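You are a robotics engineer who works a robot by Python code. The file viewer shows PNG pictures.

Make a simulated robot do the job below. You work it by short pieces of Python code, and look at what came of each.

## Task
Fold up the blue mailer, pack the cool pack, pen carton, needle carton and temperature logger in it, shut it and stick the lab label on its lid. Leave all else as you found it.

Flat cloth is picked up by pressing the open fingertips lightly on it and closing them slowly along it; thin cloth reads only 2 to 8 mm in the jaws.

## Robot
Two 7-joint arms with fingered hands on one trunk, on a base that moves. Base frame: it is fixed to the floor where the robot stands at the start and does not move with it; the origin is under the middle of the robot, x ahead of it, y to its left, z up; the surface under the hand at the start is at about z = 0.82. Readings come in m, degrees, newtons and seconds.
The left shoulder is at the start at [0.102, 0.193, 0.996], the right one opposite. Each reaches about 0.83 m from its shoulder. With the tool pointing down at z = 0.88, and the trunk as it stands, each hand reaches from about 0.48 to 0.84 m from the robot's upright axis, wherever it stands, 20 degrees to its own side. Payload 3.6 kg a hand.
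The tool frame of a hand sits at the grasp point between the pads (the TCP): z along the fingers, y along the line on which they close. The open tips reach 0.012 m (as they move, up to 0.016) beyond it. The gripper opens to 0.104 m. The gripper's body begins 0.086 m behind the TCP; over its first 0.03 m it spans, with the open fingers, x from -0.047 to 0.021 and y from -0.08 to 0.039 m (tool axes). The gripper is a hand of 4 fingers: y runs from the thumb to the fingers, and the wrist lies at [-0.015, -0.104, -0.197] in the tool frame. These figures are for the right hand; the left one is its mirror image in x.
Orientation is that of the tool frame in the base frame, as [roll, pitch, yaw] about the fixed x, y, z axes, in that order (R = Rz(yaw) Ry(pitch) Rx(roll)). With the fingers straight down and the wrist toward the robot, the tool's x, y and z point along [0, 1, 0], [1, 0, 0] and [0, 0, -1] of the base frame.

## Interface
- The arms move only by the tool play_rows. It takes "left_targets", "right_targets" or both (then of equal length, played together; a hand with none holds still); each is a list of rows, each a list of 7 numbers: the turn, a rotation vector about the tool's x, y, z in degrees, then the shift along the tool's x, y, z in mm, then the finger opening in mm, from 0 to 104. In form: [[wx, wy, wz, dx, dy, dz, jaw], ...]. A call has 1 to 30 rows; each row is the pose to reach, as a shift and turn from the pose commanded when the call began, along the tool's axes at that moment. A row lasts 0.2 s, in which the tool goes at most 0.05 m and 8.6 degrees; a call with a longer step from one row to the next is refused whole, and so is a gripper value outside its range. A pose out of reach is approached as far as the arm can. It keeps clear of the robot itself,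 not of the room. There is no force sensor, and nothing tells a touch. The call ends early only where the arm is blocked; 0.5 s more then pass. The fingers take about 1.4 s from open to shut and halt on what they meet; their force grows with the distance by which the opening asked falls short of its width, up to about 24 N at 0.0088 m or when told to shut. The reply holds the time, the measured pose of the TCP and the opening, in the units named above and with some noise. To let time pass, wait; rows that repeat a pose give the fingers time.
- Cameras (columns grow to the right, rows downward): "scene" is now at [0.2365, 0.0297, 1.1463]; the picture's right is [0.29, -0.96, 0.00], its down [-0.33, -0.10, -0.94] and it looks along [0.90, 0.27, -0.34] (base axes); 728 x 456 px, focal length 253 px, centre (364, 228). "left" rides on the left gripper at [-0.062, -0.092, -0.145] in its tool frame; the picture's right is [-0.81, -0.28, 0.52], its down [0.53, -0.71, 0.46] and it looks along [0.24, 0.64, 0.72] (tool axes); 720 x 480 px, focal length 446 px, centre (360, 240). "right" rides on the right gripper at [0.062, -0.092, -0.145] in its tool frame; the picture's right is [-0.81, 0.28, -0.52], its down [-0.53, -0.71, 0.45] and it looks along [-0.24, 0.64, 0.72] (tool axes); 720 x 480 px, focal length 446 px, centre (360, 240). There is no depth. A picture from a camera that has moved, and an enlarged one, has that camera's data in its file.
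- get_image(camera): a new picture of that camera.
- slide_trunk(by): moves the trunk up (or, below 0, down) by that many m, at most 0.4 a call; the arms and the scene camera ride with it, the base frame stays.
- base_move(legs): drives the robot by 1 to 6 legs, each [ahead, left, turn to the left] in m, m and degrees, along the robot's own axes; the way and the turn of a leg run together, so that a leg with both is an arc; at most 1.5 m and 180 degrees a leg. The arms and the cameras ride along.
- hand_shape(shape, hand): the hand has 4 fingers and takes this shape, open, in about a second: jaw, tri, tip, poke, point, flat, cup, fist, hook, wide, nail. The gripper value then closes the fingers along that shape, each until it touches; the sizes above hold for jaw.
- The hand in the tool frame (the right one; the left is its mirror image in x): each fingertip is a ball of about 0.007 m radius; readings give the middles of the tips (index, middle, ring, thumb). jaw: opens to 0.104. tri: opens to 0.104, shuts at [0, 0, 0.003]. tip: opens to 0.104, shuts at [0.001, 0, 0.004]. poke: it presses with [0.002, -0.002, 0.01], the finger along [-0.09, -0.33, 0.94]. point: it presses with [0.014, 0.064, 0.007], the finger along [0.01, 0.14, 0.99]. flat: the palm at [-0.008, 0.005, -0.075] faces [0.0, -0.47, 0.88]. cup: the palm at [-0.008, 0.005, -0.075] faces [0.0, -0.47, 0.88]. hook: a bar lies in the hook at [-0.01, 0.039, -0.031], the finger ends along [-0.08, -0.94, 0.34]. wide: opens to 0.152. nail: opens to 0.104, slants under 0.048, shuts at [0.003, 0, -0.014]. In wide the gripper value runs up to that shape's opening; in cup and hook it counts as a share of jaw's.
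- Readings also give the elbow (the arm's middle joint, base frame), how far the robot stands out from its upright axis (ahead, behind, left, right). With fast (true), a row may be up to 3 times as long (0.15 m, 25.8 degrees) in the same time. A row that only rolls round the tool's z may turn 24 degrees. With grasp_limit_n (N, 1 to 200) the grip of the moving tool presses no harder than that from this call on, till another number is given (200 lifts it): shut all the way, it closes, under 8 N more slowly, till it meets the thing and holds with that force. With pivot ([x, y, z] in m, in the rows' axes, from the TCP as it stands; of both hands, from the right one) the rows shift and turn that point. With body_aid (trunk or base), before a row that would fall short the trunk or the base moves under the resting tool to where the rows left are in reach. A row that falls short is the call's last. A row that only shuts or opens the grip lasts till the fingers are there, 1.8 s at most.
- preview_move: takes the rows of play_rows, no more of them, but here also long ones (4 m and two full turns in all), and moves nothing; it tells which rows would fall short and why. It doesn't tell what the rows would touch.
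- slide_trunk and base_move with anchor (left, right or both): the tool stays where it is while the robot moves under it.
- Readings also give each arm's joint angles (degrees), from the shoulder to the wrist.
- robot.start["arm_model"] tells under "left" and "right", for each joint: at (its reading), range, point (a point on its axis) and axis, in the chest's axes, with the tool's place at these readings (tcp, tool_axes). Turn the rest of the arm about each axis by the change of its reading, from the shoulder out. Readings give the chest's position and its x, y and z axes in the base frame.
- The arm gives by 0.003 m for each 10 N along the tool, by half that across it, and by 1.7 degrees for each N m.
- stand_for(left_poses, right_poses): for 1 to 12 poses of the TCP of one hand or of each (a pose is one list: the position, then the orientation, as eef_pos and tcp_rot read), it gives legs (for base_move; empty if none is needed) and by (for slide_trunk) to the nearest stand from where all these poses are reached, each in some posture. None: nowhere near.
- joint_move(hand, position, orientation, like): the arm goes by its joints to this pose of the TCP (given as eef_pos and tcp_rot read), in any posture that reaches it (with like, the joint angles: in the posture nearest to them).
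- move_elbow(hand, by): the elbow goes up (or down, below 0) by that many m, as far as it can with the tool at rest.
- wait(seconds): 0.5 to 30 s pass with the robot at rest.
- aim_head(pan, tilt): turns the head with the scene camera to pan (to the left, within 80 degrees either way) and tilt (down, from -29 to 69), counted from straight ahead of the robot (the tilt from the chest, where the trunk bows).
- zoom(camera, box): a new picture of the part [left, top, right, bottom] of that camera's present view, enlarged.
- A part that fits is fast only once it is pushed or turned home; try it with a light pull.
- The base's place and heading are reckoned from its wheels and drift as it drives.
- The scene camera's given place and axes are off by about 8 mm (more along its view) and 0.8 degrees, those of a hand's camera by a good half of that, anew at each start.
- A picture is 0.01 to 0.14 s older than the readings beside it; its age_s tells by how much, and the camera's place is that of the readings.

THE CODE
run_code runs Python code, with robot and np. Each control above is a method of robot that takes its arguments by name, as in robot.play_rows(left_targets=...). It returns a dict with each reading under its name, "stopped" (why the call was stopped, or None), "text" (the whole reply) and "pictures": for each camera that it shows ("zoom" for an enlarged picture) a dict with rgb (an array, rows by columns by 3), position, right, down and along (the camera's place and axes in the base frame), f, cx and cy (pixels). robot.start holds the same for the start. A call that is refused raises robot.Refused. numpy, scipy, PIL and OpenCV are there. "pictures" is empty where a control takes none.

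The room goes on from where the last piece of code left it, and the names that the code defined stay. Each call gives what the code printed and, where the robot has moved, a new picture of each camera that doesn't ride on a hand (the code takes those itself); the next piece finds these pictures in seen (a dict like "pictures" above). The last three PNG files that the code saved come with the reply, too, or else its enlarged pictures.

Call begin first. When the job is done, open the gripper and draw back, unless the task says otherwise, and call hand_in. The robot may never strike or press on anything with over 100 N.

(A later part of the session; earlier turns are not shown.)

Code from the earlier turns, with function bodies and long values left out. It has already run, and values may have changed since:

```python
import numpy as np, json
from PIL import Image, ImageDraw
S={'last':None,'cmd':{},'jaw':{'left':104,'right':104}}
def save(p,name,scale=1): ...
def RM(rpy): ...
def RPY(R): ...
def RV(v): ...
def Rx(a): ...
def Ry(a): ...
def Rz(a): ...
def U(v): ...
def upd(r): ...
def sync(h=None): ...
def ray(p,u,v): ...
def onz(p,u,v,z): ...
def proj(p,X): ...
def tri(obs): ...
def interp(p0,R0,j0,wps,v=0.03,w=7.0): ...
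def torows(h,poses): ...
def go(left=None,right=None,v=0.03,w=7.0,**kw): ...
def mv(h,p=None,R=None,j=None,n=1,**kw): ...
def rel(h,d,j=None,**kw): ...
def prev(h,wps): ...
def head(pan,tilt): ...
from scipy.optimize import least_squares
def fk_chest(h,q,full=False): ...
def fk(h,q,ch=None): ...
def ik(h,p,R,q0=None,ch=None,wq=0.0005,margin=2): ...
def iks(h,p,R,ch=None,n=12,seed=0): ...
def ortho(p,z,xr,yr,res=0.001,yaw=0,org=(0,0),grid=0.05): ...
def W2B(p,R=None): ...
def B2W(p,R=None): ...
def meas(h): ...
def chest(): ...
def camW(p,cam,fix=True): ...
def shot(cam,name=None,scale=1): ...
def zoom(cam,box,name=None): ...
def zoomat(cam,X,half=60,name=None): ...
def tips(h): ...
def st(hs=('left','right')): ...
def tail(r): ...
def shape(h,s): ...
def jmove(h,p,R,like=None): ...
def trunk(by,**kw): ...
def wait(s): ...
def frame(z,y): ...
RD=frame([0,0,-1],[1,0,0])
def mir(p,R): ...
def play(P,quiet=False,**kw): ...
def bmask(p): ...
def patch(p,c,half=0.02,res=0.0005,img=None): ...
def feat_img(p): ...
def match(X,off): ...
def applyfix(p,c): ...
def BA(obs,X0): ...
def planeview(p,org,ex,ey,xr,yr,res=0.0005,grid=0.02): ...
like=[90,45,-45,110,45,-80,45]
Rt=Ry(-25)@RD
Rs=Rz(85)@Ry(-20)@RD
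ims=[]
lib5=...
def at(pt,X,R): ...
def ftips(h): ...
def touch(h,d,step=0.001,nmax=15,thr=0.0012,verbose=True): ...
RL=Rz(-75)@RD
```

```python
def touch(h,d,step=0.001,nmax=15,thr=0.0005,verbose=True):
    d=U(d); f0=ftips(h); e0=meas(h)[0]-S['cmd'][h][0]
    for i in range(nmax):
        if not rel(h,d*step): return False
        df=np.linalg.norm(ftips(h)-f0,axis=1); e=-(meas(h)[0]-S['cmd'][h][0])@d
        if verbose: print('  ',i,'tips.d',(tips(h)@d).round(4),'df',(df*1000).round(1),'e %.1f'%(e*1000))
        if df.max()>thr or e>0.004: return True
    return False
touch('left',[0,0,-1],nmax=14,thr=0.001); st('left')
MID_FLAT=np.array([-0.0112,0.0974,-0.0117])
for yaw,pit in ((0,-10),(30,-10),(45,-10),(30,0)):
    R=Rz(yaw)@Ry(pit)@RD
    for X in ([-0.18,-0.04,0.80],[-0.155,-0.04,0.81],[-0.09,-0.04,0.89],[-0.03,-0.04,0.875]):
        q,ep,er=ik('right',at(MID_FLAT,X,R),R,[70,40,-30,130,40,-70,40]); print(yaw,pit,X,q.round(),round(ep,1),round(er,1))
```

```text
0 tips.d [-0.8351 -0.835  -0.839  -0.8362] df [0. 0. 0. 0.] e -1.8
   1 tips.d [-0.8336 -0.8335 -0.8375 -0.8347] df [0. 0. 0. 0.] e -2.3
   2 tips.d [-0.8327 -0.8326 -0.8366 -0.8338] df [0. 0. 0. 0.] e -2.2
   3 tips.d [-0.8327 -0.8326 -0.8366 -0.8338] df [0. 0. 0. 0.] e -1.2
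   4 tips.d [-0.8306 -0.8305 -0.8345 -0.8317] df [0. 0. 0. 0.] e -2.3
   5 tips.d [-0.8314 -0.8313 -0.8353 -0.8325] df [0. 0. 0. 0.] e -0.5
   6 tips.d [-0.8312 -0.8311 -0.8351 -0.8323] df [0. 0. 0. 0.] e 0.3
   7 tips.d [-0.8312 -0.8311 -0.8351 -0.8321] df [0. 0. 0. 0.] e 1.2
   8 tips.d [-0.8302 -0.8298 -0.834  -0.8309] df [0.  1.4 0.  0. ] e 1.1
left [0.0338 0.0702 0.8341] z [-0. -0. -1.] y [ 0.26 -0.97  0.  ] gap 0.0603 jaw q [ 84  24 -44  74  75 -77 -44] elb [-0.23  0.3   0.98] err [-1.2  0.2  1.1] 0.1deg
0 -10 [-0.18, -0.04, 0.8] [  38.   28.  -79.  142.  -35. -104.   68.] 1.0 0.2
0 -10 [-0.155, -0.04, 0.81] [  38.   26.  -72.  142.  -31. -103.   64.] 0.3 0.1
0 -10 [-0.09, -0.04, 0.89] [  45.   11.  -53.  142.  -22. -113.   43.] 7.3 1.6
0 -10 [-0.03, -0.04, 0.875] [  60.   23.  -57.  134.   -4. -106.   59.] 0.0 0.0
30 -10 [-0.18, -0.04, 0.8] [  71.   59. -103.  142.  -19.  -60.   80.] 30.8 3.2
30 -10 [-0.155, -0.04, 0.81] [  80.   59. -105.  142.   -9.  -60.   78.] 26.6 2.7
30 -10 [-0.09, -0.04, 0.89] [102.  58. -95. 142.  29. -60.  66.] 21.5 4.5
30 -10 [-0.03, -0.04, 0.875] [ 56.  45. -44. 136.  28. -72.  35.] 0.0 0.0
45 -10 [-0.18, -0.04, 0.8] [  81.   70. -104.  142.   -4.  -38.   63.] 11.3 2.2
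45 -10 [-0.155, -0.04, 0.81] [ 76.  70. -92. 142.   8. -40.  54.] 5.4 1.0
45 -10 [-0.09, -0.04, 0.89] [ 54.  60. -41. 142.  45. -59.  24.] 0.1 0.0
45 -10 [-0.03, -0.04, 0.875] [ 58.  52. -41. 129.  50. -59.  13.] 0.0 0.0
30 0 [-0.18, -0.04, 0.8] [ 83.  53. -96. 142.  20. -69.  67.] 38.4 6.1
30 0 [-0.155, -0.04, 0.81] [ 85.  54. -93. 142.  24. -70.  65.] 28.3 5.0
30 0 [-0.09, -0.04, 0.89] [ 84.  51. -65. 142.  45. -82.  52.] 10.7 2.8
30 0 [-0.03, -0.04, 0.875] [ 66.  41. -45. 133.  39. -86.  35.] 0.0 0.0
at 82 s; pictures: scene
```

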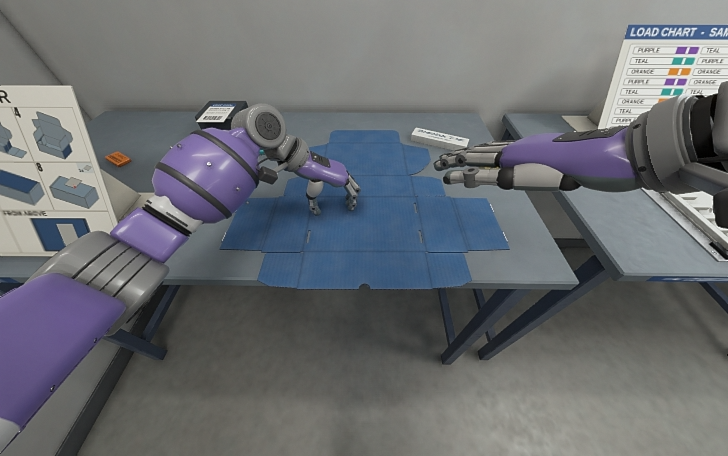

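```python
def base(dx,dy=0,turn=0,**kw):
    r=upd(robot.base_move(legs=[[dx,dy,turn]],**kw)); sync(); b=r['robot x, y, heading']; print('base at',B2W([b[0],b[1],0])[0][:2],b[2]-S['T'][1],tail(r),r['stopped'])
RL=Rz(-55)@RD
mv('left',[0.035,0.07,0.89]); mv('left',[0.06,0.07,0.9],RL)
base(-0.08); st()
for yaw,pit in ((0,-10),(15,-10),):
    R=Rz(yaw)@Ry(pit)@RD
    for X in ([-0.18,-0.04,0.80],[-0.155,-0.04,0.81],[-0.09,-0.04,0.89],[-0.03,-0.04,0.875]):
        q,ep,er=ik('right',at(MID_FLAT,X,R),R,[70,40,-30,130,40,-70,40]); print(yaw,pit,X,q.round(),round(ep,1),round(er,1))
print(prev('left',[([0.03,0.06,0.9],RL),([0.03,0.06,0.835],RL)]))
head(0,45)
z=zoomat('scene',[0,0,0.82],80)
ortho(z,0.8235,(-0.18,0.2),(-0.32,0.32),res=0.0006,grid=0.02).save('a.png')
```

```text
base at [-0.635  -0.0011] 0.09999999999999964  None
left [-0.0206  0.0696  0.8995] z [ 0.  0. -1.] y [ 0.57 -0.82 -0.  ] gap 0.0611 jaw q [ 89  24 -43  80  65 -78 -18] elb [-0.3  0.3  1. ] err [0. 0. 0.] 0.0deg
right [-0.2473 -0.1603  1.0127] z [ 0.04  0.07 -1.  ] y [0.83 0.56 0.07] gap 0.0963 flat q [ 75  64 -20 144  79 -85  33] elb [-0.44 -0.47  1.05] err [0. 0. 0.] 0.0deg
0 -10 [-0.18, -0.04, 0.8] [ 41.  25. -64. 135. -22. -97.  62.] 0.0 0.0
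0 -10 [-0.155, -0.04, 0.81] [ 45.  25. -61. 134. -17. -97.  61.] 0.0 0.0
0 -10 [-0.09, -0.04, 0.89] [  69.   25.  -61.  132.    4. -106.   65.] 0.0 0.0
0 -10 [-0.03, -0.04, 0.875] [ 66.  21. -53. 119.   3. -96.  56.] 0.0 0.0
15 -10 [-0.18, -0.04, 0.8] [ 37.  37. -55. 140. -10. -80.  51.] 0.0 0.0
15 -10 [-0.155, -0.04, 0.81] [ 42.  36. -53. 138.  -4. -81.  50.] 0.0 0.0
15 -10 [-0.09, -0.04, 0.89] [ 61.  33. -49. 136.  14. -91.  48.] 0.0 0.0
15 -10 [-0.03, -0.04, 0.875] [ 64.  31. -48. 122.  17. -82.  44.] 0.0 0.0
every row is in reach | left fingertips at the last pose, as now bent (base frame): [[0.462, 0.22, 0.83], [0.473, 0.233, 0.83], [0.484, 0.245, 0.834], [0.409, 0.274, 0.831]]
head [0.0, 44.9]
at 86 s; pictures: scene, a.png
```

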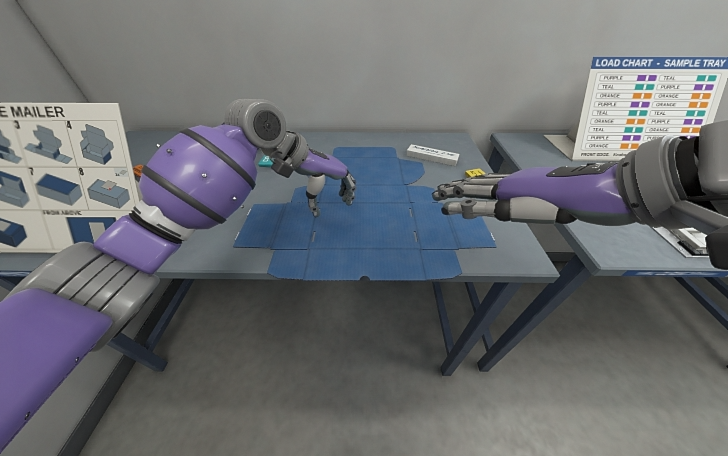

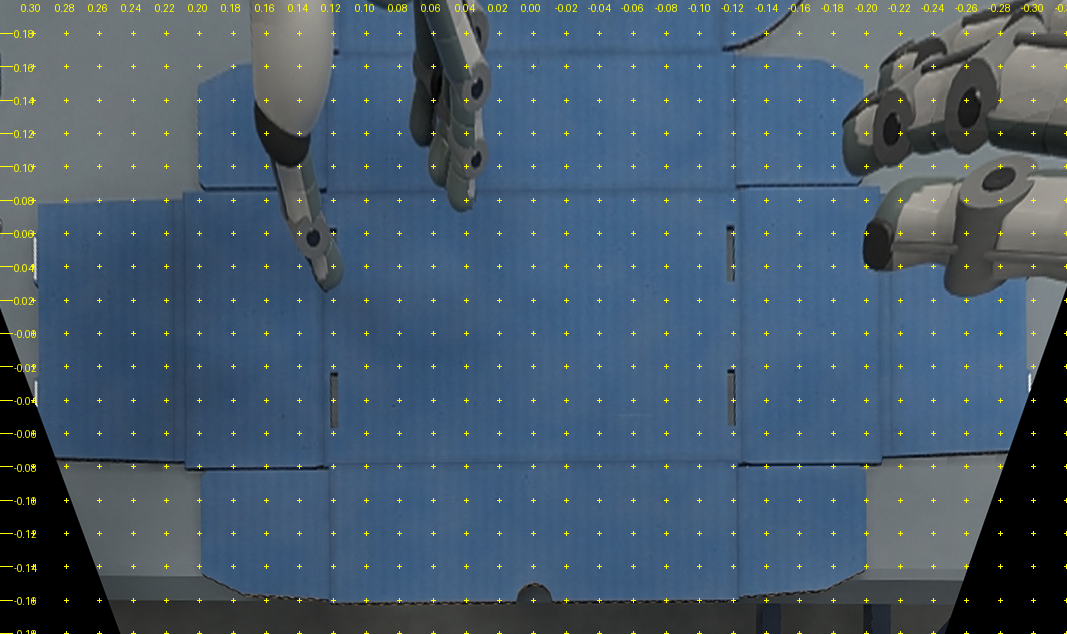

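```python
go(left=[([0.03,0.055,0.9],RL),([0.03,0.055,0.842],RL)]); 
touch('left',[0,0,-1],nmax=14,thr=0.001,verbose=False); rel('left',[0,0,-0.002]); st('left'); print(ftips('left'),tips('left')[:,2])
RF=Rz(10)@Ry(-10)@RD
w=[(at(MID_FLAT,[-0.17,-0.07,0.92],RF),RF),(at(MID_FLAT,[-0.19,-0.05,0.86],RF),RF),(at(MID_FLAT,[-0.19,-0.05,0.80],RF),RF)]
print(prev('right',w))
go(right=w); go(right=[(at(MID_FLAT,[-0.159,-0.05,0.80],RF),RF)],v=0.01); st('right'); print(tips('right'),ftips('right'))
shot('right','a.png')
```

```text
left [0.0318 0.056  0.8347] z [ 0. -0. -1.] y [ 0.58 -0.82  0.  ] gap 0.0606 jaw q [ 90  14 -44  56  63 -68 -32] elb [-0.28  0.25  1.  ] err [1.8 1.  3.7] 0.3deg
[[-0.0056  0.0374  0.0035]
 [ 0.0102  0.0368  0.0034]
 [ 0.0271  0.0388  0.0001]
 [ 0.0003 -0.0394  0.002 ]] [0.8313 0.8314 0.8347 0.8326]
right hand would fall short: row 1, 2, 3 (row 1: joint 4 at its end (1 is at the shoulder); short by 0.147 m and 25.0 degrees; another posture of the arm reaches the last pose; with body_aid the robot looks for a place from which the rows are in reach) | right fingertips at the last pose, as now bent (base frame): [[0.239, 0.107, 0.813], [0.258, 0.091, 0.81], [0.258, 0.067, 0.812], [0.188, 0.116, 0.828]]
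  > right hand out of reach, approached as far as the arm can: row 1 (row 1: joint 4 at its end (1 is at the shoulder); short by 0.029 m and 5.0 degrees)
STOPPED None
  > right hand out of reach, approached as far as the arm can: row 1 (row 1: joint 4 at its end (1 is at the shoulder); short by 0.006 m and 1.0 degrees)
STOPPED None
right [-0.2454 -0.1584  1.0075] z [ 0.04  0.07 -1.  ] y [0.83 0.55 0.07] gap 0.0963 flat q [ 74  64 -21 144  77 -85  33] elb [-0.44 -0.47  1.05] err [0. 0. 0.] 0.0deg
[[-0.1724 -0.0969  1.0399]
 [-0.1514 -0.1107  1.0349]
 [-0.1479 -0.1338  1.037 ]
 [-0.2223 -0.0963  1.0595]] [[ 0.0119  0.0969 -0.0251]
 [-0.0114  0.1064 -0.0203]
 [-0.0325  0.0968 -0.0239]
 [ 0.0408  0.0572 -0.0466]]
at 94 s; pictures: scene, a.png
```

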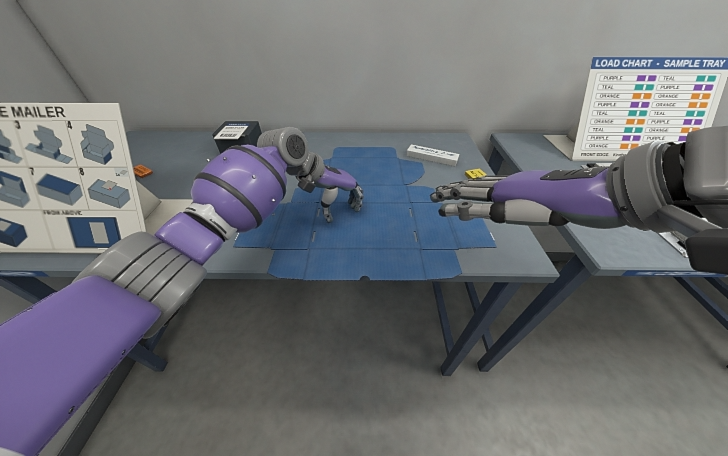

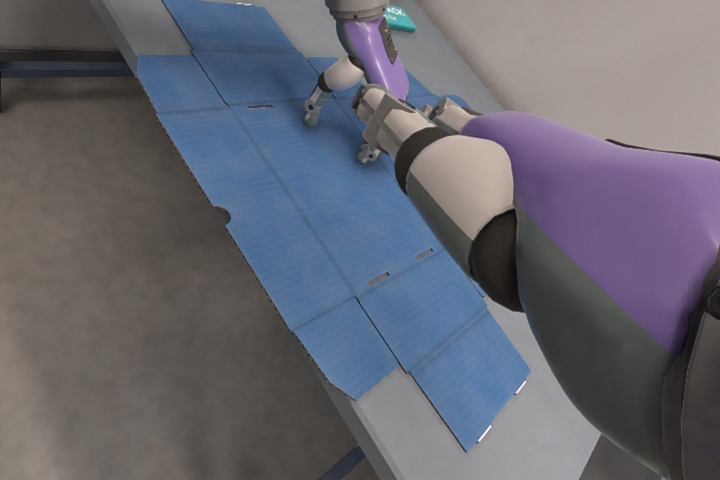

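```python
lib6=r'''
class Halt(Exception): pass
def play(P,quiet=False,soft=False,**kw):
    n=max(len(x) for x in P.values())
    for h in P: P[h]=P[h]+[P[h][-1]]*(n-len(P[h]))
    for i in range(0,n,30):
        args={h+'_targets':torows(h,P[h][i:i+30]) for h in P}
        r=upd(robot.play_rows(**args,**kw))
        for h in P:
            p,R,j=P[h][i:i+30][-1]; S['cmd'][h]=(p,R); S['jaw'][h]=j
        t=tail(r)
        if t and not quiet: print('  >',t)
        if r['stopped'] or 'out of reach' in t or 'short by' in t:
            for h in P: sync(h)
            st(list(P))
            if soft: return False
            raise Halt(str(r['stopped']))
    return True
def prev(h,wps):
    if isinstance(wps,tuple): wps=[wps]
    for v,w in ((0.03,7),(0.05,10),(0.08,15),(0.15,30),(10,170)):
        poses=interp(*S['cmd'][h],S['jaw'][h],[x[:3] for x in wps],v,w)
        if len(poses)<=30: break
    r=robot.preview_move(**{h+'_targets':torows(h,poses[:30])})
    t=tail(r).split(' | '); return '[%d rows] '%len(poses)+' | '.join(x for x in t if 'fingertips at' not in x)
def gop(h,wps,**kw):
    t=prev(h,wps)
    if 'every row is in reach' not in t: raise Halt('preview: '+t)
    return go(**{h:wps},**kw)
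def touch(h,d,step=0.001,nmax=15,thr=0.001,verbose=False):
    d=U(d); f0=ftips(h)
    for i in range(nmax):
        rel(h,d*step)
        df=np.linalg.norm(ftips(h)-f0,axis=1); e=-(meas(h)[0]-S['cmd'][h][0])@d
        if verbose: print('  ',i,'tips.d',(tips(h)@d).round(4),'df',(df*1000).round(1),'e %.1f'%(e*1000))
        if df.max()>thr or e>0.004: return True
    return False
def elbow(h,by):
    r=upd(robot.move_elbow(hand=h,by=by)); print('elbow',B2W(r[h+'_elbow'])[0].round(2),tail(r))
'''
open('lib6.py','w').write(lib6); exec(lib6)
MF=ftips('right')[1]
RF=Rz(5)@Ry(-15)@RD
w=[(at(MF,[-0.06,-0.16,0.98],RF),RF),(at(MF,[-0.08,-0.12,0.89],RF),RF),(at(MF,[-0.19,-0.05,0.85],RF),RF),(at(MF,[-0.19,-0.05,0.80],RF),RF)]
print(prev('right',w[:2])); print(prev('right',w))
for p_,R_ in w:
    q,ep,er=ik('right',p_,R_,[60,30,-50,130,0,-90,50]); print(q.round(),ep,er)
```

```text
[9 rows] right hand would fall short: row 2 (row 2: joint 4 at its end (1 is at the shoulder); short by 0.022 m and 6.0 degrees; another posture of the arm reaches the last pose; with body_aid the robot looks for a place from which the rows are in reach)
[16 rows] right hand would fall short: row 2, 13, 14 (row 2: joint 4 at its end (1 is at the shoulder); short by 0.022 m and 6.0 degrees; another posture of the arm reaches the last pose; with body_aid the robot looks for a place from which the rows are in reach)
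[ 60.  46. -31. 141.  25. -92.  49.] 0.00029573520892605754 0.00011196842569018905
[ 51.  42. -44. 138.   4. -84.  55.] 0.00016193692869927946 6.560799589469325e-05
[  60.   35.  -84.  142.  -19. -102.   77.] 9.447966114599964 1.3025526317458131
[ 37.  35. -67. 136. -29. -85.  66.] 0.0002977807789024005 0.0001584123736916198
at 94 s; pictures: scene
```

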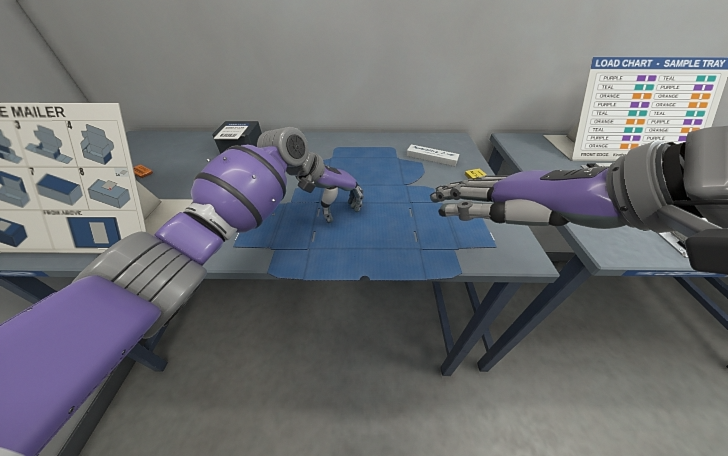

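```python
RF=Rz(5)@Ry(-28)@RD
p_,R_=S['cmd']['right']
w=[(p_+[0.07,0,0],R_),(at(MF,[-0.04,-0.16,1.0],RF),RF),(at(MF,[-0.08,-0.12,0.88],RF),RF),(at(MF,[-0.19,-0.05,0.85],RF),RF),(at(MF,[-0.19,-0.05,0.803],RF),RF)]
gop('right',w); st('right')
gop('right',[(at(MF,[-0.159,-0.05,0.803],RF),RF)],v=0.01); st(); print(tips('right'),ftips('right'))
shot('right','a.png')
```

```text
right [-0.2749 -0.0436  0.7348] z [ 0.47  0.04 -0.88] y [0.88 0.08 0.47] gap 0.0963 flat q [ 23  32 -59 128 -50 -66  71] elb [-0.58 -0.34  0.86] err [ 0.2  2.4 -0.3] 0.2deg
left [0.0305 0.0549 0.8329] z [ 0. -0. -1.] y [ 0.58 -0.82  0.  ] gap 0.057 jaw q [ 90  14 -44  56  63 -68 -32] elb [-0.29  0.25  1.  ] err [ 0.5 -0.1  1.9] 0.3deg
right [-0.2426 -0.0453  0.7361] z [ 0.47  0.05 -0.88] y [0.88 0.08 0.47] gap 0.0963 flat q [ 28  31 -58 125 -45 -65  69] elb [-0.56 -0.33  0.86] err [1.5 0.7 1. ] 0.3deg
[[-0.1701 -0.0272  0.8038]
 [-0.1575 -0.0495  0.8039]
 [-0.1657 -0.0714  0.8025]
 [-0.2177 -0.0025  0.8043]] [[ 0.0119  0.0969 -0.0251]
 [-0.0114  0.1064 -0.0203]
 [-0.0325  0.0968 -0.0239]
 [ 0.0408  0.0572 -0.0466]]
at 100 s; pictures: scene, a.png
```

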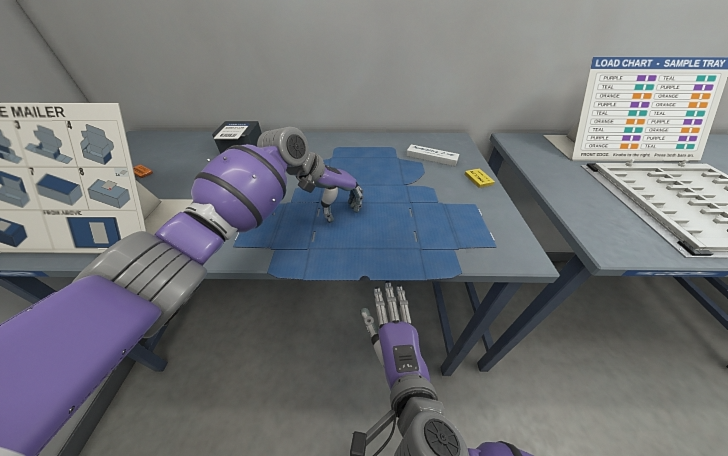

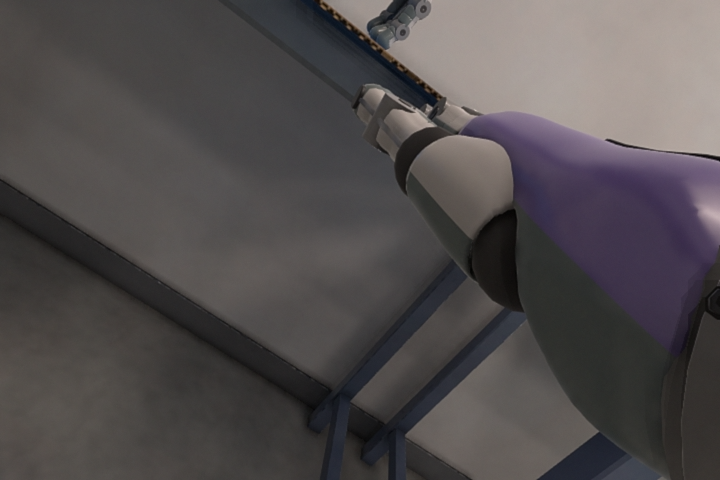

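```python
def fw(th,r,y=-0.05,off=0.009,H=(-0.078,0.822)):
    t=np.radians(th); return np.array([H[0]-r*np.cos(t)-off*np.sin(t),y,H[1]+r*np.sin(t)-off*np.cos(t)])
go(right=[(at(MF,[-0.158,-0.05,0.828],RF),RF),(at(MF,fw(18,0.074),RF),RF)],v=0.006)
shot('right','a.png')
go(right=[(at(MF,fw(t,r),RF),RF) for t,r in ((25,0.07),(35,0.066),(45,0.064),(60,0.064))],v=0.008); st(); print(ftips('left'),ftips('right'))
shot('right','b.png')
```

```text
left [0.032  0.0525 0.8366] z [ 0.  0. -1.] y [ 0.57 -0.82  0.  ] gap 0.0564 jaw q [ 91  14 -44  56  63 -68 -32] elb [-0.28  0.25  1.  ] err [ 2.  -2.5  5.6] 0.2deg
right [-0.2024 -0.0462  0.8049] z [ 0.46  0.05 -0.88] y [0.88 0.07 0.47] gap 0.0963 flat q [ 36  29 -53 133 -31 -74  58] elb [-0.52 -0.32  0.85] err [ 0.5 -0.2 -0.2] 0.5deg
[[-0.0056  0.0363  0.0044]
 [ 0.0109  0.0363  0.0045]
 [ 0.0271  0.0388  0.0001]
 [ 0.0024 -0.0341  0.002 ]] [[ 0.0119  0.0969 -0.0251]
 [-0.0113  0.1044 -0.0186]
 [-0.0325  0.0968 -0.0239]
 [ 0.0408  0.0572 -0.0466]]
at 104 s; pictures: scene, a.png, b.png
```

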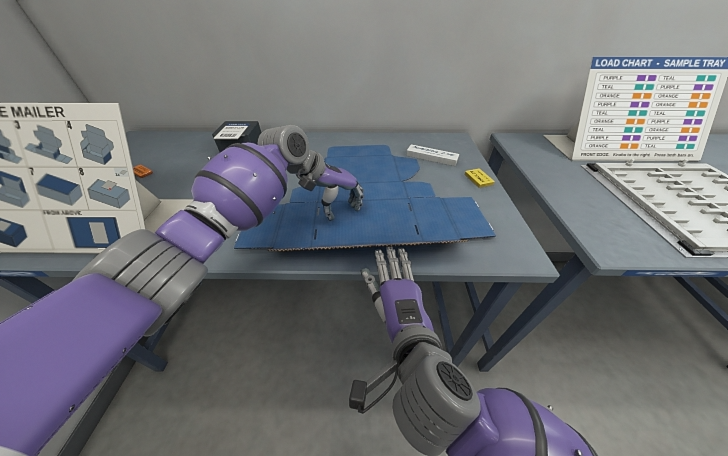

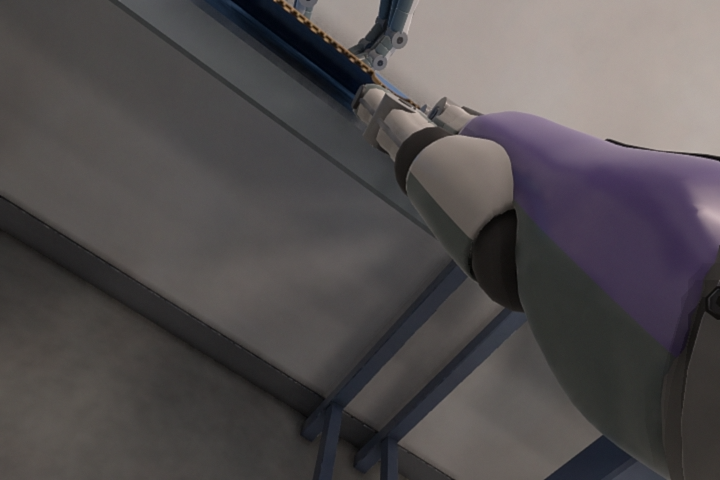

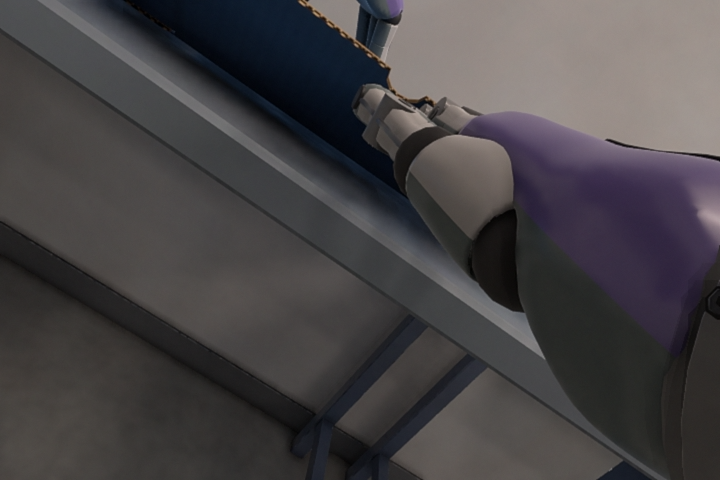

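```python
z=zoomat('scene',[0,-0.05,0.82],70,'a.png')
shot('left','b.png'); print(tips('left'),tips('right'))
```

```text
[[0.0482 0.0196 0.8322]
 [0.0617 0.029  0.8321]
 [0.0764 0.0363 0.8366]
 [0.0144 0.0818 0.8346]] [[-0.1296 -0.0286  0.8724]
 [-0.118  -0.0509  0.87  ]
 [-0.1254 -0.0728  0.871 ]
 [-0.177  -0.0036  0.8731]]
at 104 s; pictures: a.png, b.png
```

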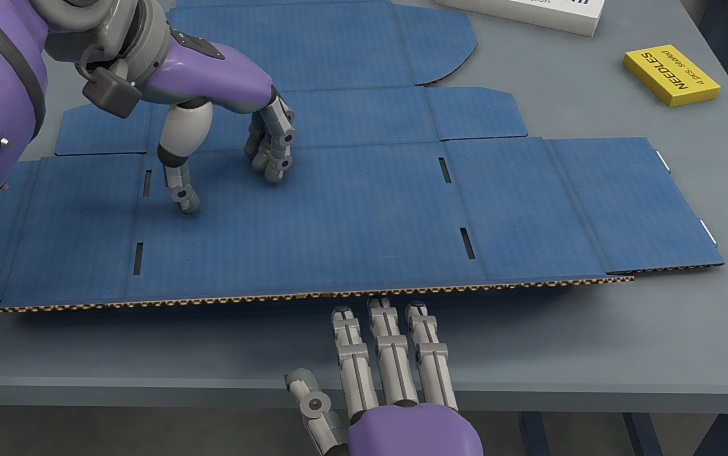

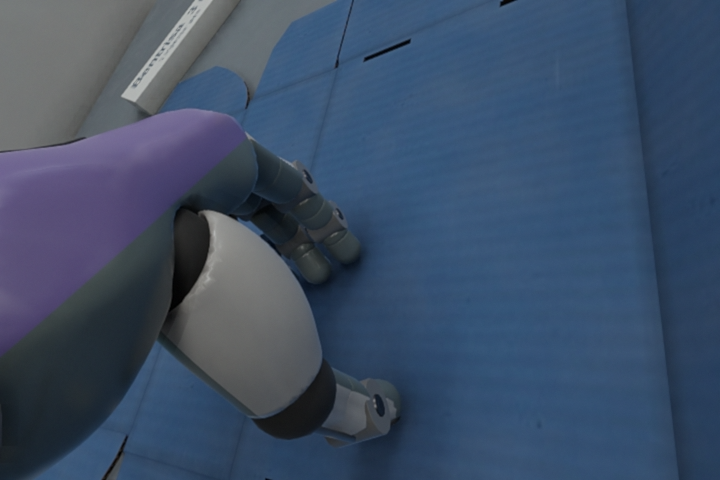

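```python
go(right=[(at(MF,fw(t,r),RF),RF) for t,r in ((45,0.064),(30,0.068),(18,0.074))]+[(at(MF,[-0.185,-0.05,0.835],RF),RF)],v=0.008); wait(1); st(); print(tips('left'))
z=zoomat('scene',[0,-0.0,0.82],85,'a.png'); shot('right','b.png')
ortho(z,0.8235,(-0.18,0.2),(-0.32,0.32),res=0.0006,grid=0.02).save('c.png')
```

```text
left [0.0326 0.054  0.8349] z [ 0. -0. -1.] y [ 0.57 -0.82  0.01] gap 0.0573 jaw q [ 90  14 -44  56  63 -68 -32] elb [-0.29  0.25  1.  ] err [ 2.6 -1.   3.9] 0.3deg
right [-0.2692 -0.0445  0.7683] z [ 0.47  0.05 -0.88] y [0.88 0.08 0.47] gap 0.0963 flat q [ 24  32 -59 134 -46 -70  65] elb [-0.57 -0.34  0.86] err [0.9 1.5 1.2] 0.3deg
[[0.0488 0.021  0.8307]
 [0.0623 0.0305 0.8306]
 [0.077  0.0378 0.8351]
 [0.0126 0.0836 0.8319]]
at 108 s; pictures: scene, a.png, b.png, c.png
```

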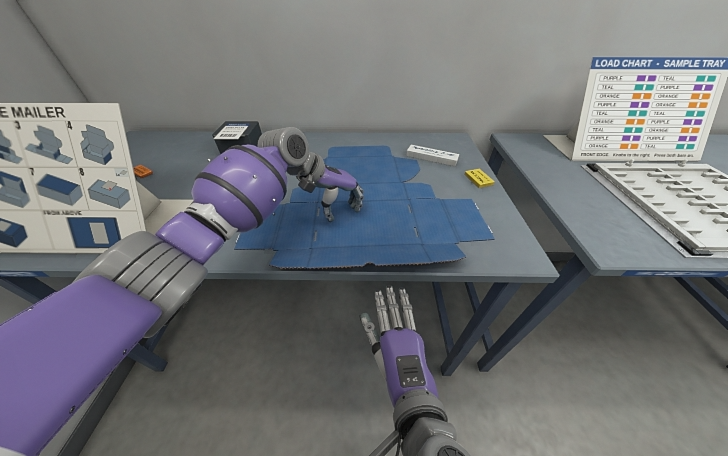

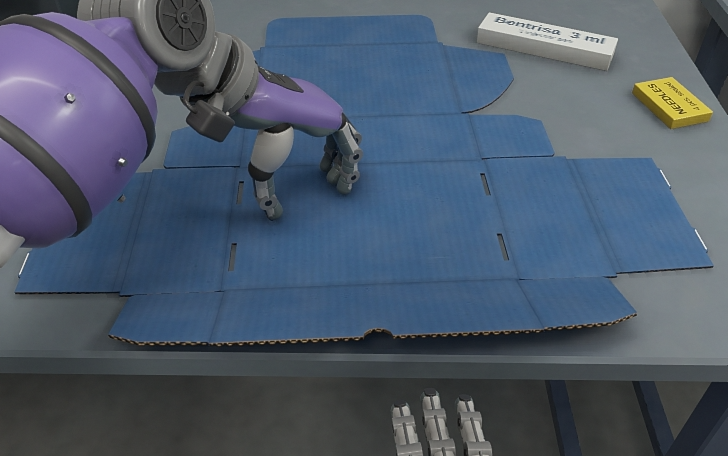

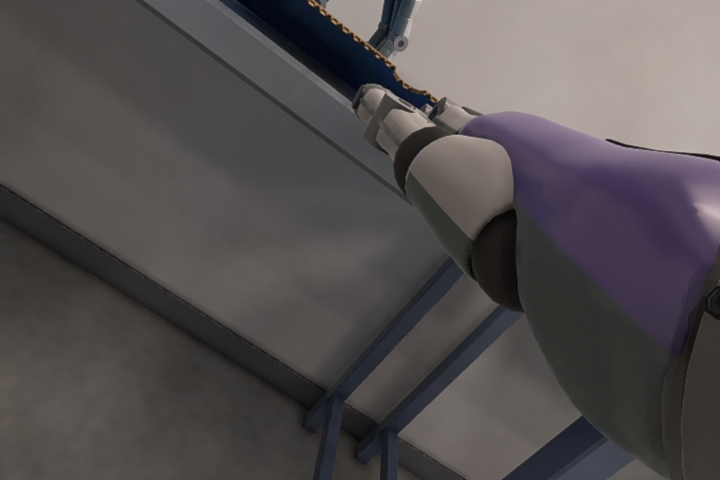

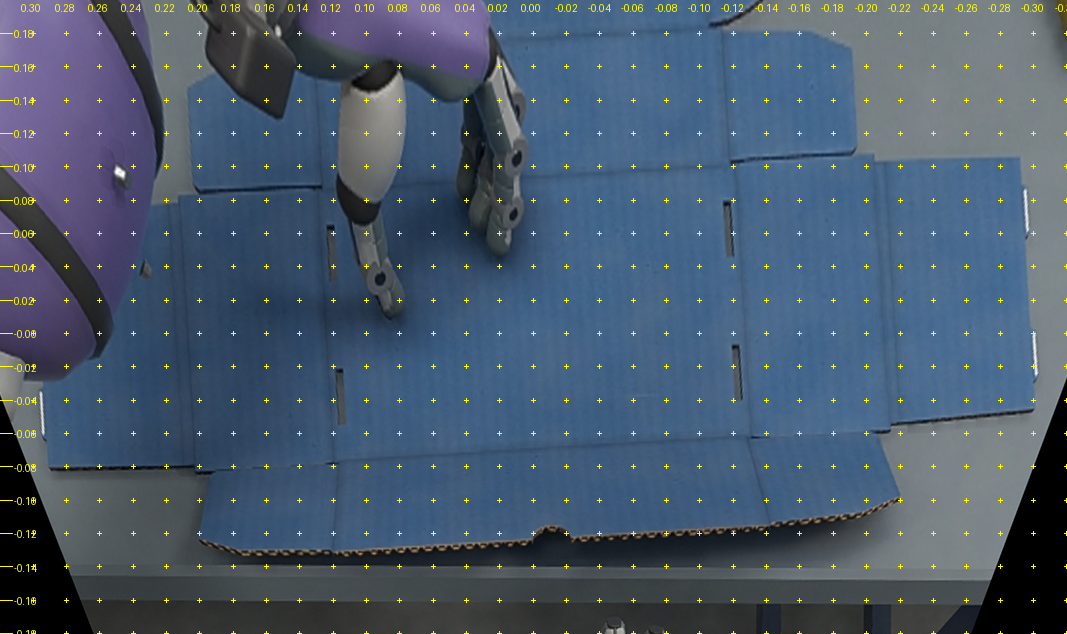

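```python
lib7=r'''
BX={'x':0.0042,'y':0.0002,'yaw':0.4,'z':0.822,'F':0,'B':0,'lid':0,'tuck':0}
for s in 'LR':
    for k in ('eF','eB','S','T','I','D'): BX[k+s]=0
HX,HY,HW=0.0815,0.1235,0.083
def panels(b=None):
    """name -> (origin, Rmat[u(out),v(along hinge),n(inner normal)], polygon uv)"""
    b=b or BX; out={}
    o=np.array([b['x'],b['y'],b['z']]); Q=Rz(b['yaw'])
    out['base']=(o,Q,[(-HX,-HY),(HX,-HY),(HX,HY),(-HX,HY)])
    def child(par,uv,dirang,ang,poly):
        po,pR,_=out[par]; return (po+pR@np.array([uv[0],uv[1],0]),pR@Rz(dirang)@Ry(-ang),poly)
    wall=[(0,-0.1215),(HW,-0.1215),(HW,0.1215),(0,0.1215)]
    out['F']=child('base',(-HX,0),180,b['F'],wall); out['B']=child('base',(HX,0),0,b['B'],wall)
    ear=[(0,0.003),(0.075,0.003),(0.078,0.006),(0.078,0.064),(0.052,0.077),(0,0.081)]
    for w,sg0 in (('F',-1),('B',1)):
        for s,sg in (('L',1),('R',-1)):
            g=sg*sg0
            out['e'+w+s]=child(w,(0,g*0.1215),90*g,b['e'+w+s],[(u,-g*v) for u,v in ear])
    out['lid']=child('B',(HW,0),0,b['lid'],[(0,-0.114),(0.159,-0.114),(0.159,0.114),(0,0.114)])
    out['tuck']=child('lid',(0.159,0),0,b['tuck'],[(0,-0.109),(0.058,-0.109),(0.071,-0.104),(0.076,-0.091),(0.076,0.091),(0.071,0.104),(0.058,0.109),(0,0.109)])
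    dust=[(0,0.001),(0.016,0.004),(0.032,0.013),(0.052,0.034),(0.074,0.067),(0.074,0.127),(0,0.151)]
    for s,g in (('L',1),('R',-1)):
        out['D'+s]=child('lid',(0,g*0.114),90*g,b['D'+s],[(u,-g*v) for u,v in dust])
        out['S'+s]=child('base',(0,g*HY),90*g,b['S'+s],[(0,-0.083),(0.085,-0.083),(0.085,0.083),(0,0.083)])
        out['T'+s]=child('S'+s,(0.085,0),0,b['T'+s],[(0,-0.079),(0.0065,-0.079),(0.0065,0.079),(0,0.079)])
        out['I'+s]=child('T'+s,(0.0065,0),0,b['I'+s],[(0,-0.079),(0.0805,-0.076),(0.0805,0.076),(0,0.079)])
    return out
def PP(name,u,v,n=0,b=None):
    o,R,_=panels(b)[name]; return o+R@np.array([u,v,n])
def poly3(pn):
    o,R,pl=pn; return o+np.array([(u,v,0) for u,v in pl])@R.T
def overlay(p,name=None,b=None,scale=1.0,pts=None):
    im=Image.fromarray(np.asarray(p['rgb']).astype(np.uint8))
    if scale!=1: im=im.resize((int(im.width*scale),int(im.height*scale)),Image.LANCZOS)
    d=ImageDraw.Draw(im); P=panels(b)
    def line(X,col):
        X=np.array(X)
        for a,c in zip(X,np.roll(X,-1,0)):
            s=a+(c-a)*np.linspace(0,1,25)[:,None]; ok=((s-p['position'])@p['along'])>0.02
            uv=proj(p,s[ok])*scale
            for k in range(0,len(uv)-1,2): d.line([tuple(uv[k]),tuple(uv[k+1])],fill=col)
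    for k,pn in P.items(): line(poly3(pn),(255,255,0) if k in('base','lid') else (255,80,80) if k[0] in 'eD' else (0,255,0))
    o,R,_=P['base']
    for sx in (-1,1):
        for sy in (-1,1): line([o+R@[sx*0.043+a,sy*0.1195+c,0] for a,c in ((-.0165,-.002),(.0165,-.002),(.0165,.002),(-.0165,.002))],(255,0,255))
    if pts is not None:
        for u,v in proj(p,np.array(pts))*scale: d.ellipse([u-3,v-3,u+3,v+3],outline=(255,0,255))
    if name: im.save(name)
    return im
def fitbox(obs,free,apply=True):
    """obs: (pic,(panel,u,v),(px,py))"""
    sc={k:(0.001 if k in 'xyz' else 1.0) for k in free}
    def mk(x):
        b=dict(BX); b.update({k:BX[k]+x[i]*sc[k] for i,k in enumerate(free)}); return b
    def f(x):
        P=panels(mk(x)); e=[]
        for p,(k,u,v),uv in obs:
            o,R,_=P[k]; e.append(proj(p,o+R@[u,v,0])-np.array(uv))
        return np.concatenate(e+[x*0.002])
    s=least_squares(f,np.zeros(len(free)),diff_step=None); b=mk(s.x)
    print({k:round(float(b[k]),4 if k in 'xyz' else 1) for k in free},'res',np.linalg.norm(s.fun[:2*len(obs)].reshape(-1,2),axis=1).round(1))
    if apply: BX.update(b)
    return b
def slot(sx,sy): return ('base',sx*0.043,sy*0.1195)
def BW(x,y,z=0): 
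    return np.array([BX['x'],BX['y'],BX['z']])+Rz(BX['yaw'])@np.array([x,y,z])
'''
open('lib7.py','w').write(lib7); exec(lib7)
fitbox([(z,slot(-1,1),(232,257)),(z,slot(1,1),(240,192)),(z,slot(-1,-1),(502,247)),(z,slot(1,-1),(485,184)),(z,('F',HW,0.1215),(542,329)),(z,('F',HW,-0.1215),(209,343)),(z,('IR',0.0805,-0.076),(711,266))],['x','y','yaw','F'])
overlay(z,'a.png',scale=1.5)
```

```text
{'x': 0.0141, 'y': 0.0002, 'yaw': 3.4, 'F': 21.3} res [0.5 0.7 0.3 0.6 0.4 0.8 0.4]
at 108 s; pictures: a.png
```

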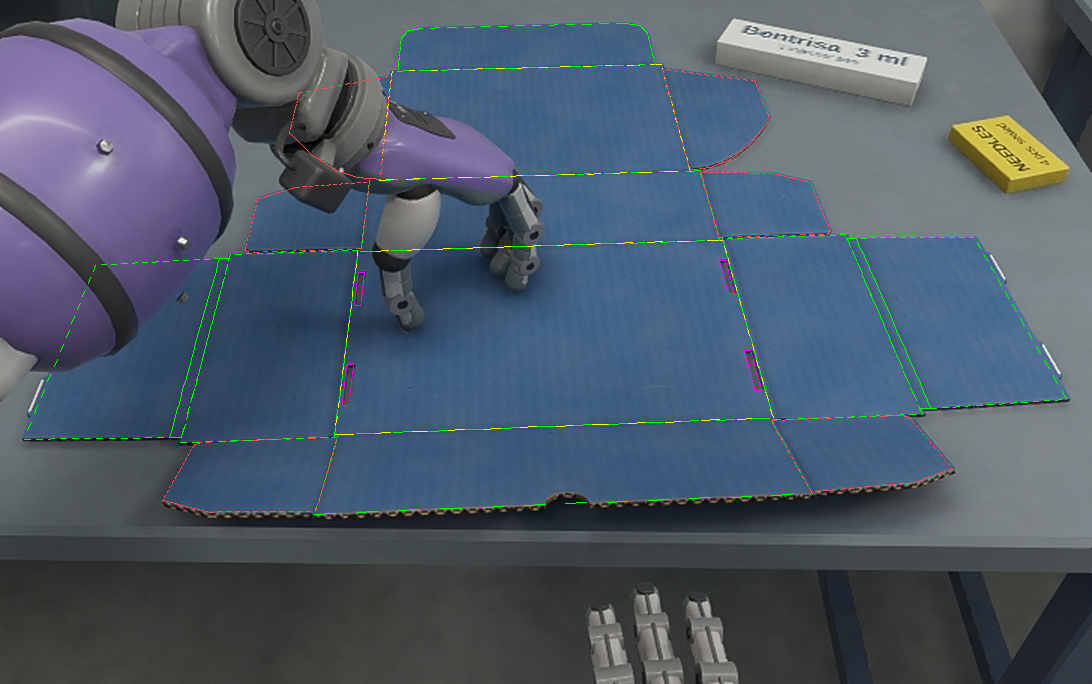

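```python
rel('left',[0,0,0.02])
RL=Rz(-65)@Ry(-8)@RD
Rl=RL@np.eye(3)
hold=BW(0.0,0.03,0)
RL=Rz(-62)@RD
gop('left',[([hold[0],hold[1],0.855],RL,70),([hold[0],hold[1],0.84],RL,70)])
touch('left',[0,0,-1]); rel('left',[0,0,-0.003]); st('left'); print(tips('left'))
def onpanel(name,ang,u,v,off=-0.0095):
    b=dict(BX); b[name]=ang; return PP(name,u,v,off,b)
RF=Rz(5)@Ry(-25)@RD
gop('right',[(at(MF,onpanel('F',15,0.1,-0.0)+[0,0,-0.003],RF),RF),(at(MF,onpanel('F',18,0.074,-0.0),RF),RF)],v=0.01)
go(right=[(at(MF,onpanel('F',t,r,0),RF),RF) for t,r in ((25,0.066),(35,0.062),(45,0.06),(60,0.06),(75,0.06),(90,0.06))],v=0.008); st(); print(ftips('right'))
z=zoomat('scene',[0,-0.0,0.84],85,'a.png')
```

```text
left [0.0137 0.0311 0.8341] z [ 0. -0. -1.] y [ 0.47 -0.88  0.  ] gap 0.0721 jaw q [ 90  13 -44  58  65 -70 -36] elb [-0.29  0.24  1.  ] err [1.4 0.9 7.1] 0.4deg
[[ 0.0288 -0.0082  0.8304]
 [ 0.0437 -0.0011  0.8301]
 [ 0.0573  0.0078  0.8347]
 [-0.0073  0.0691  0.83  ]]
left [0.0134 0.031  0.8337] z [ 0.01 -0.   -1.  ] y [ 0.47 -0.88  0.  ] gap 0.0678 jaw q [ 90  13 -44  58  65 -70 -36] elb [-0.28  0.25  0.99] err [1.2 0.9 6.7] 0.5deg
right [-0.167  -0.0005  0.8194] z [ 0.42  0.04 -0.91] y [0.9  0.08 0.42] gap 0.0963 flat q [ 44  18 -53 126 -26 -79  50] elb [-0.47 -0.26  0.84] err [-1.7  1.1  0.8] 0.2deg
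[[ 0.0109  0.096  -0.0256]
 [-0.0101  0.1103 -0.0258]
 [-0.0333  0.0984 -0.0236]
 [ 0.0408  0.0572 -0.0466]]
at 119 s; pictures: scene, a.png
```

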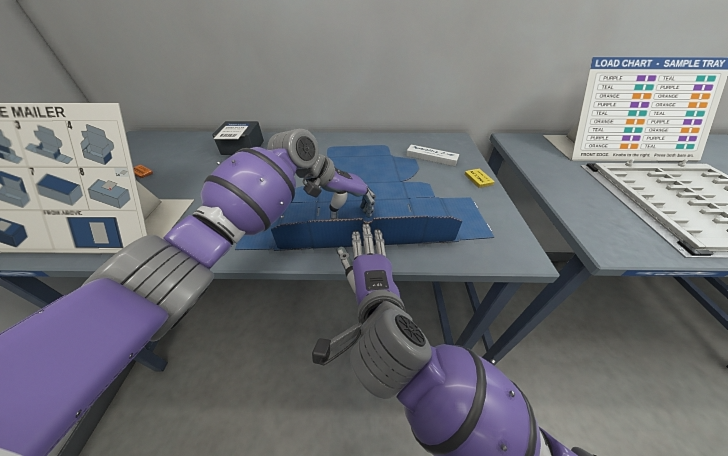

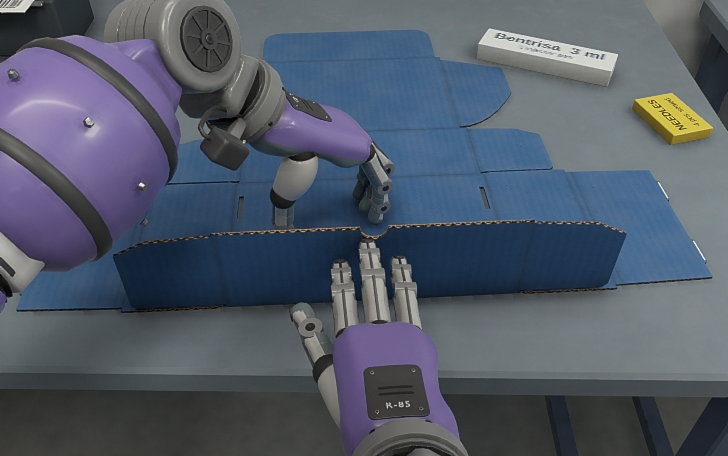

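```python
RF=Rz(4)@Ry(-18)@RD
go(right=[(at(MF,onpanel('F',t,r,0),RF),RF) for t,r in ((100,0.058),(110,0.057),(118,0.057))],v=0.008,w=3); st(); print(ftips('right'))
z1=zoomat('scene',[0,-0.0,0.84],85,'a.png')
go(right=[(at(MF,onpanel('F',t,r,0),RF),RF) for t,r in ((100,0.058),(80,0.06),(65,0.062))],v=0.008); wait(1)
z=zoomat('scene',[0,-0.0,0.84],85,'b.png')
```

```text
left [0.0132 0.0311 0.8337] z [ 0.01 -0.   -1.  ] y [ 0.47 -0.88  0.  ] gap 0.0678 jaw q [ 90  13 -44  58  65 -70 -36] elb [-0.28  0.25  0.99] err [1.  0.9 6.7] 0.5deg
right [-0.1448  0.0026  0.8273] z [ 0.32  0.02 -0.95] y [0.94 0.06 0.32] gap 0.0963 flat q [ 49  13 -48 122 -17 -85  45] elb [-0.44 -0.24  0.85] err [-0.4  1.4  2.7] 0.8deg
[[ 0.0109  0.096  -0.0256]
 [-0.0108  0.104  -0.0177]
 [-0.0333  0.0984 -0.0236]
 [ 0.0408  0.0572 -0.0466]]
at 124 s; pictures: scene, a.png, b.png
```

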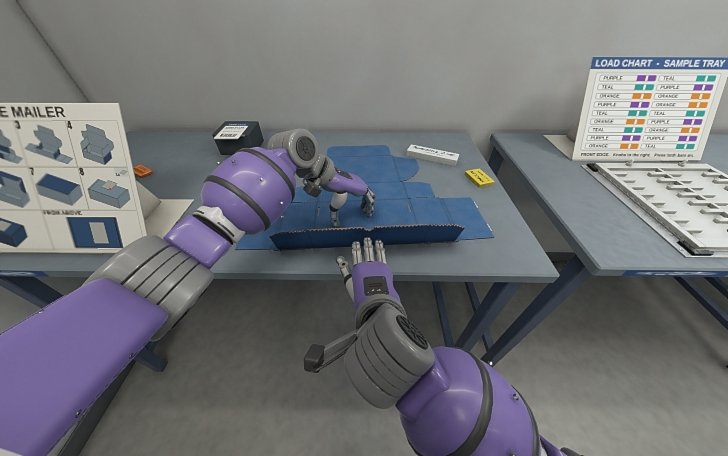

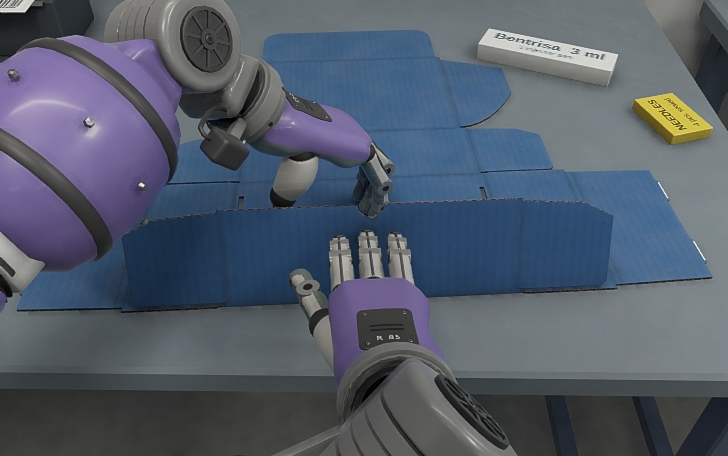

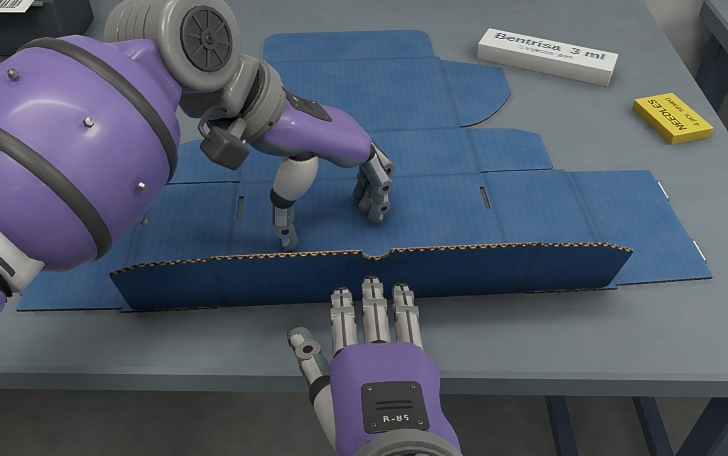

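```python
go(right=[(at(MF,onpanel('F',50,0.066,0),RF),RF)],v=0.008); wait(2)
z2=zoomat('scene',[0,-0.0,0.84],85,'a.png')
fitbox([(z1,('F',HW,0.1215),(522,199)),(z1,('F',HW,-0.1215),(217,210))],['F'],False)
fitbox([(z,('F',HW,0.1215),(537,242)),(z,('F',HW,-0.1215),(206,255))],['F'])
print(ftips('right'))
```

```text
{'F': 113.5} res [3. 1.]
{'F': 75.4} res [1.3 1.5]
[[ 0.0109  0.096  -0.0256]
 [-0.0109  0.1066 -0.0198]
 [-0.0333  0.0984 -0.0236]
 [ 0.0408  0.0572 -0.0466]]
at 127 s; pictures: scene, a.png
```

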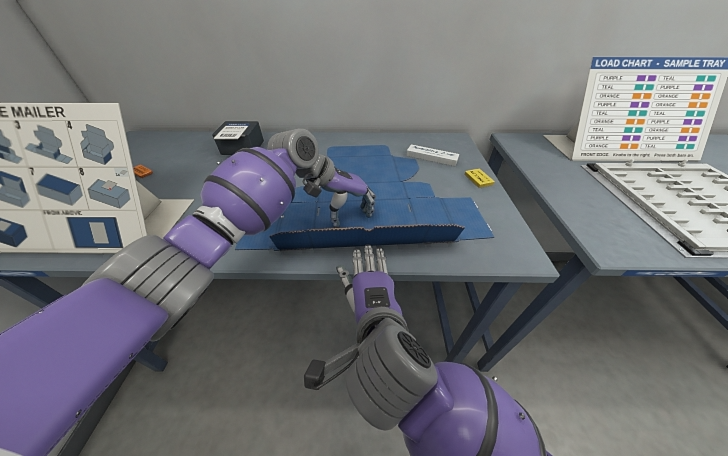

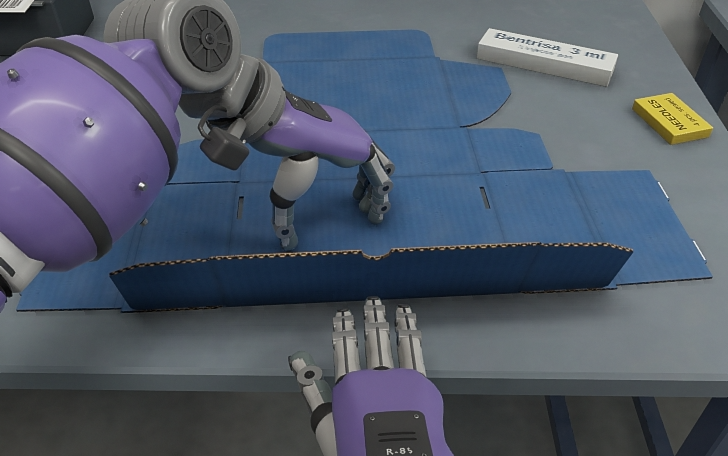

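```python
def hold(h,X,R,j=70,press=0.002,above=0.02):
    go(**{h:[([X[0],X[1],0.834+above],R,j),([X[0],X[1],0.839],R,j)]})
    ok=touch(h,[0,0,-1],step=0.0015,nmax=10); rel(h,[0,0,-press]); st(h); return ok
rel('left',[0,0,0.022])
hold('left',BW(0.027,0.03),Rz(-66)@RD,70)
RF=Rz(4)@Ry(-12)@RD
go(right=[(at(MF,onpanel('F',t,r,0),RF),RF) for t,r in ((70,0.06),(85,0.06),(100,0.058),(112,0.057),(124,0.057),(134,0.057))],v=0.008,w=3); st(); print(ftips('right'))
z1=zoomat('scene',[0,-0.0,0.84],85,'a.png')
go(right=[(at(MF,onpanel('F',t,r,0),RF),RF) for t,r in ((115,0.058),(95,0.058),(75,0.062),(60,0.066))],v=0.008); wait(1)
z=zoomat('scene',[0,-0.0,0.84],85,'b.png')
```

```text
left [0.0411 0.0313 0.8346] z [ 0.01 -0.01 -1.  ] y [ 0.41 -0.91  0.01] gap 0.0681 jaw q [ 96   7 -42  40  69 -70 -50] elb [-0.26  0.21  1.03] err [ 1.9 -0.5  6.6] 0.8deg
left [0.0411 0.0311 0.8348] z [ 0.01 -0.   -1.  ] y [ 0.41 -0.91  0.01] gap 0.0698 jaw q [ 96   7 -42  39  68 -70 -51] elb [-0.27  0.21  1.03] err [ 1.9 -0.7  6.8] 0.7deg
right [-0.1366  0.0028  0.8307] z [ 0.22  0.01 -0.98] y [0.97 0.06 0.22] gap 0.0963 flat q [ 55  12 -47 119  -8 -91  45] elb [-0.41 -0.24  0.86] err [-1.6  1.1  3.1] 0.7deg
[[ 0.0109  0.096  -0.0256]
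 [-0.0097  0.1057 -0.0173]
 [-0.0333  0.0984 -0.0236]
 [ 0.0408  0.0572 -0.0466]]
at 139 s; pictures: scene, a.png, b.png
```

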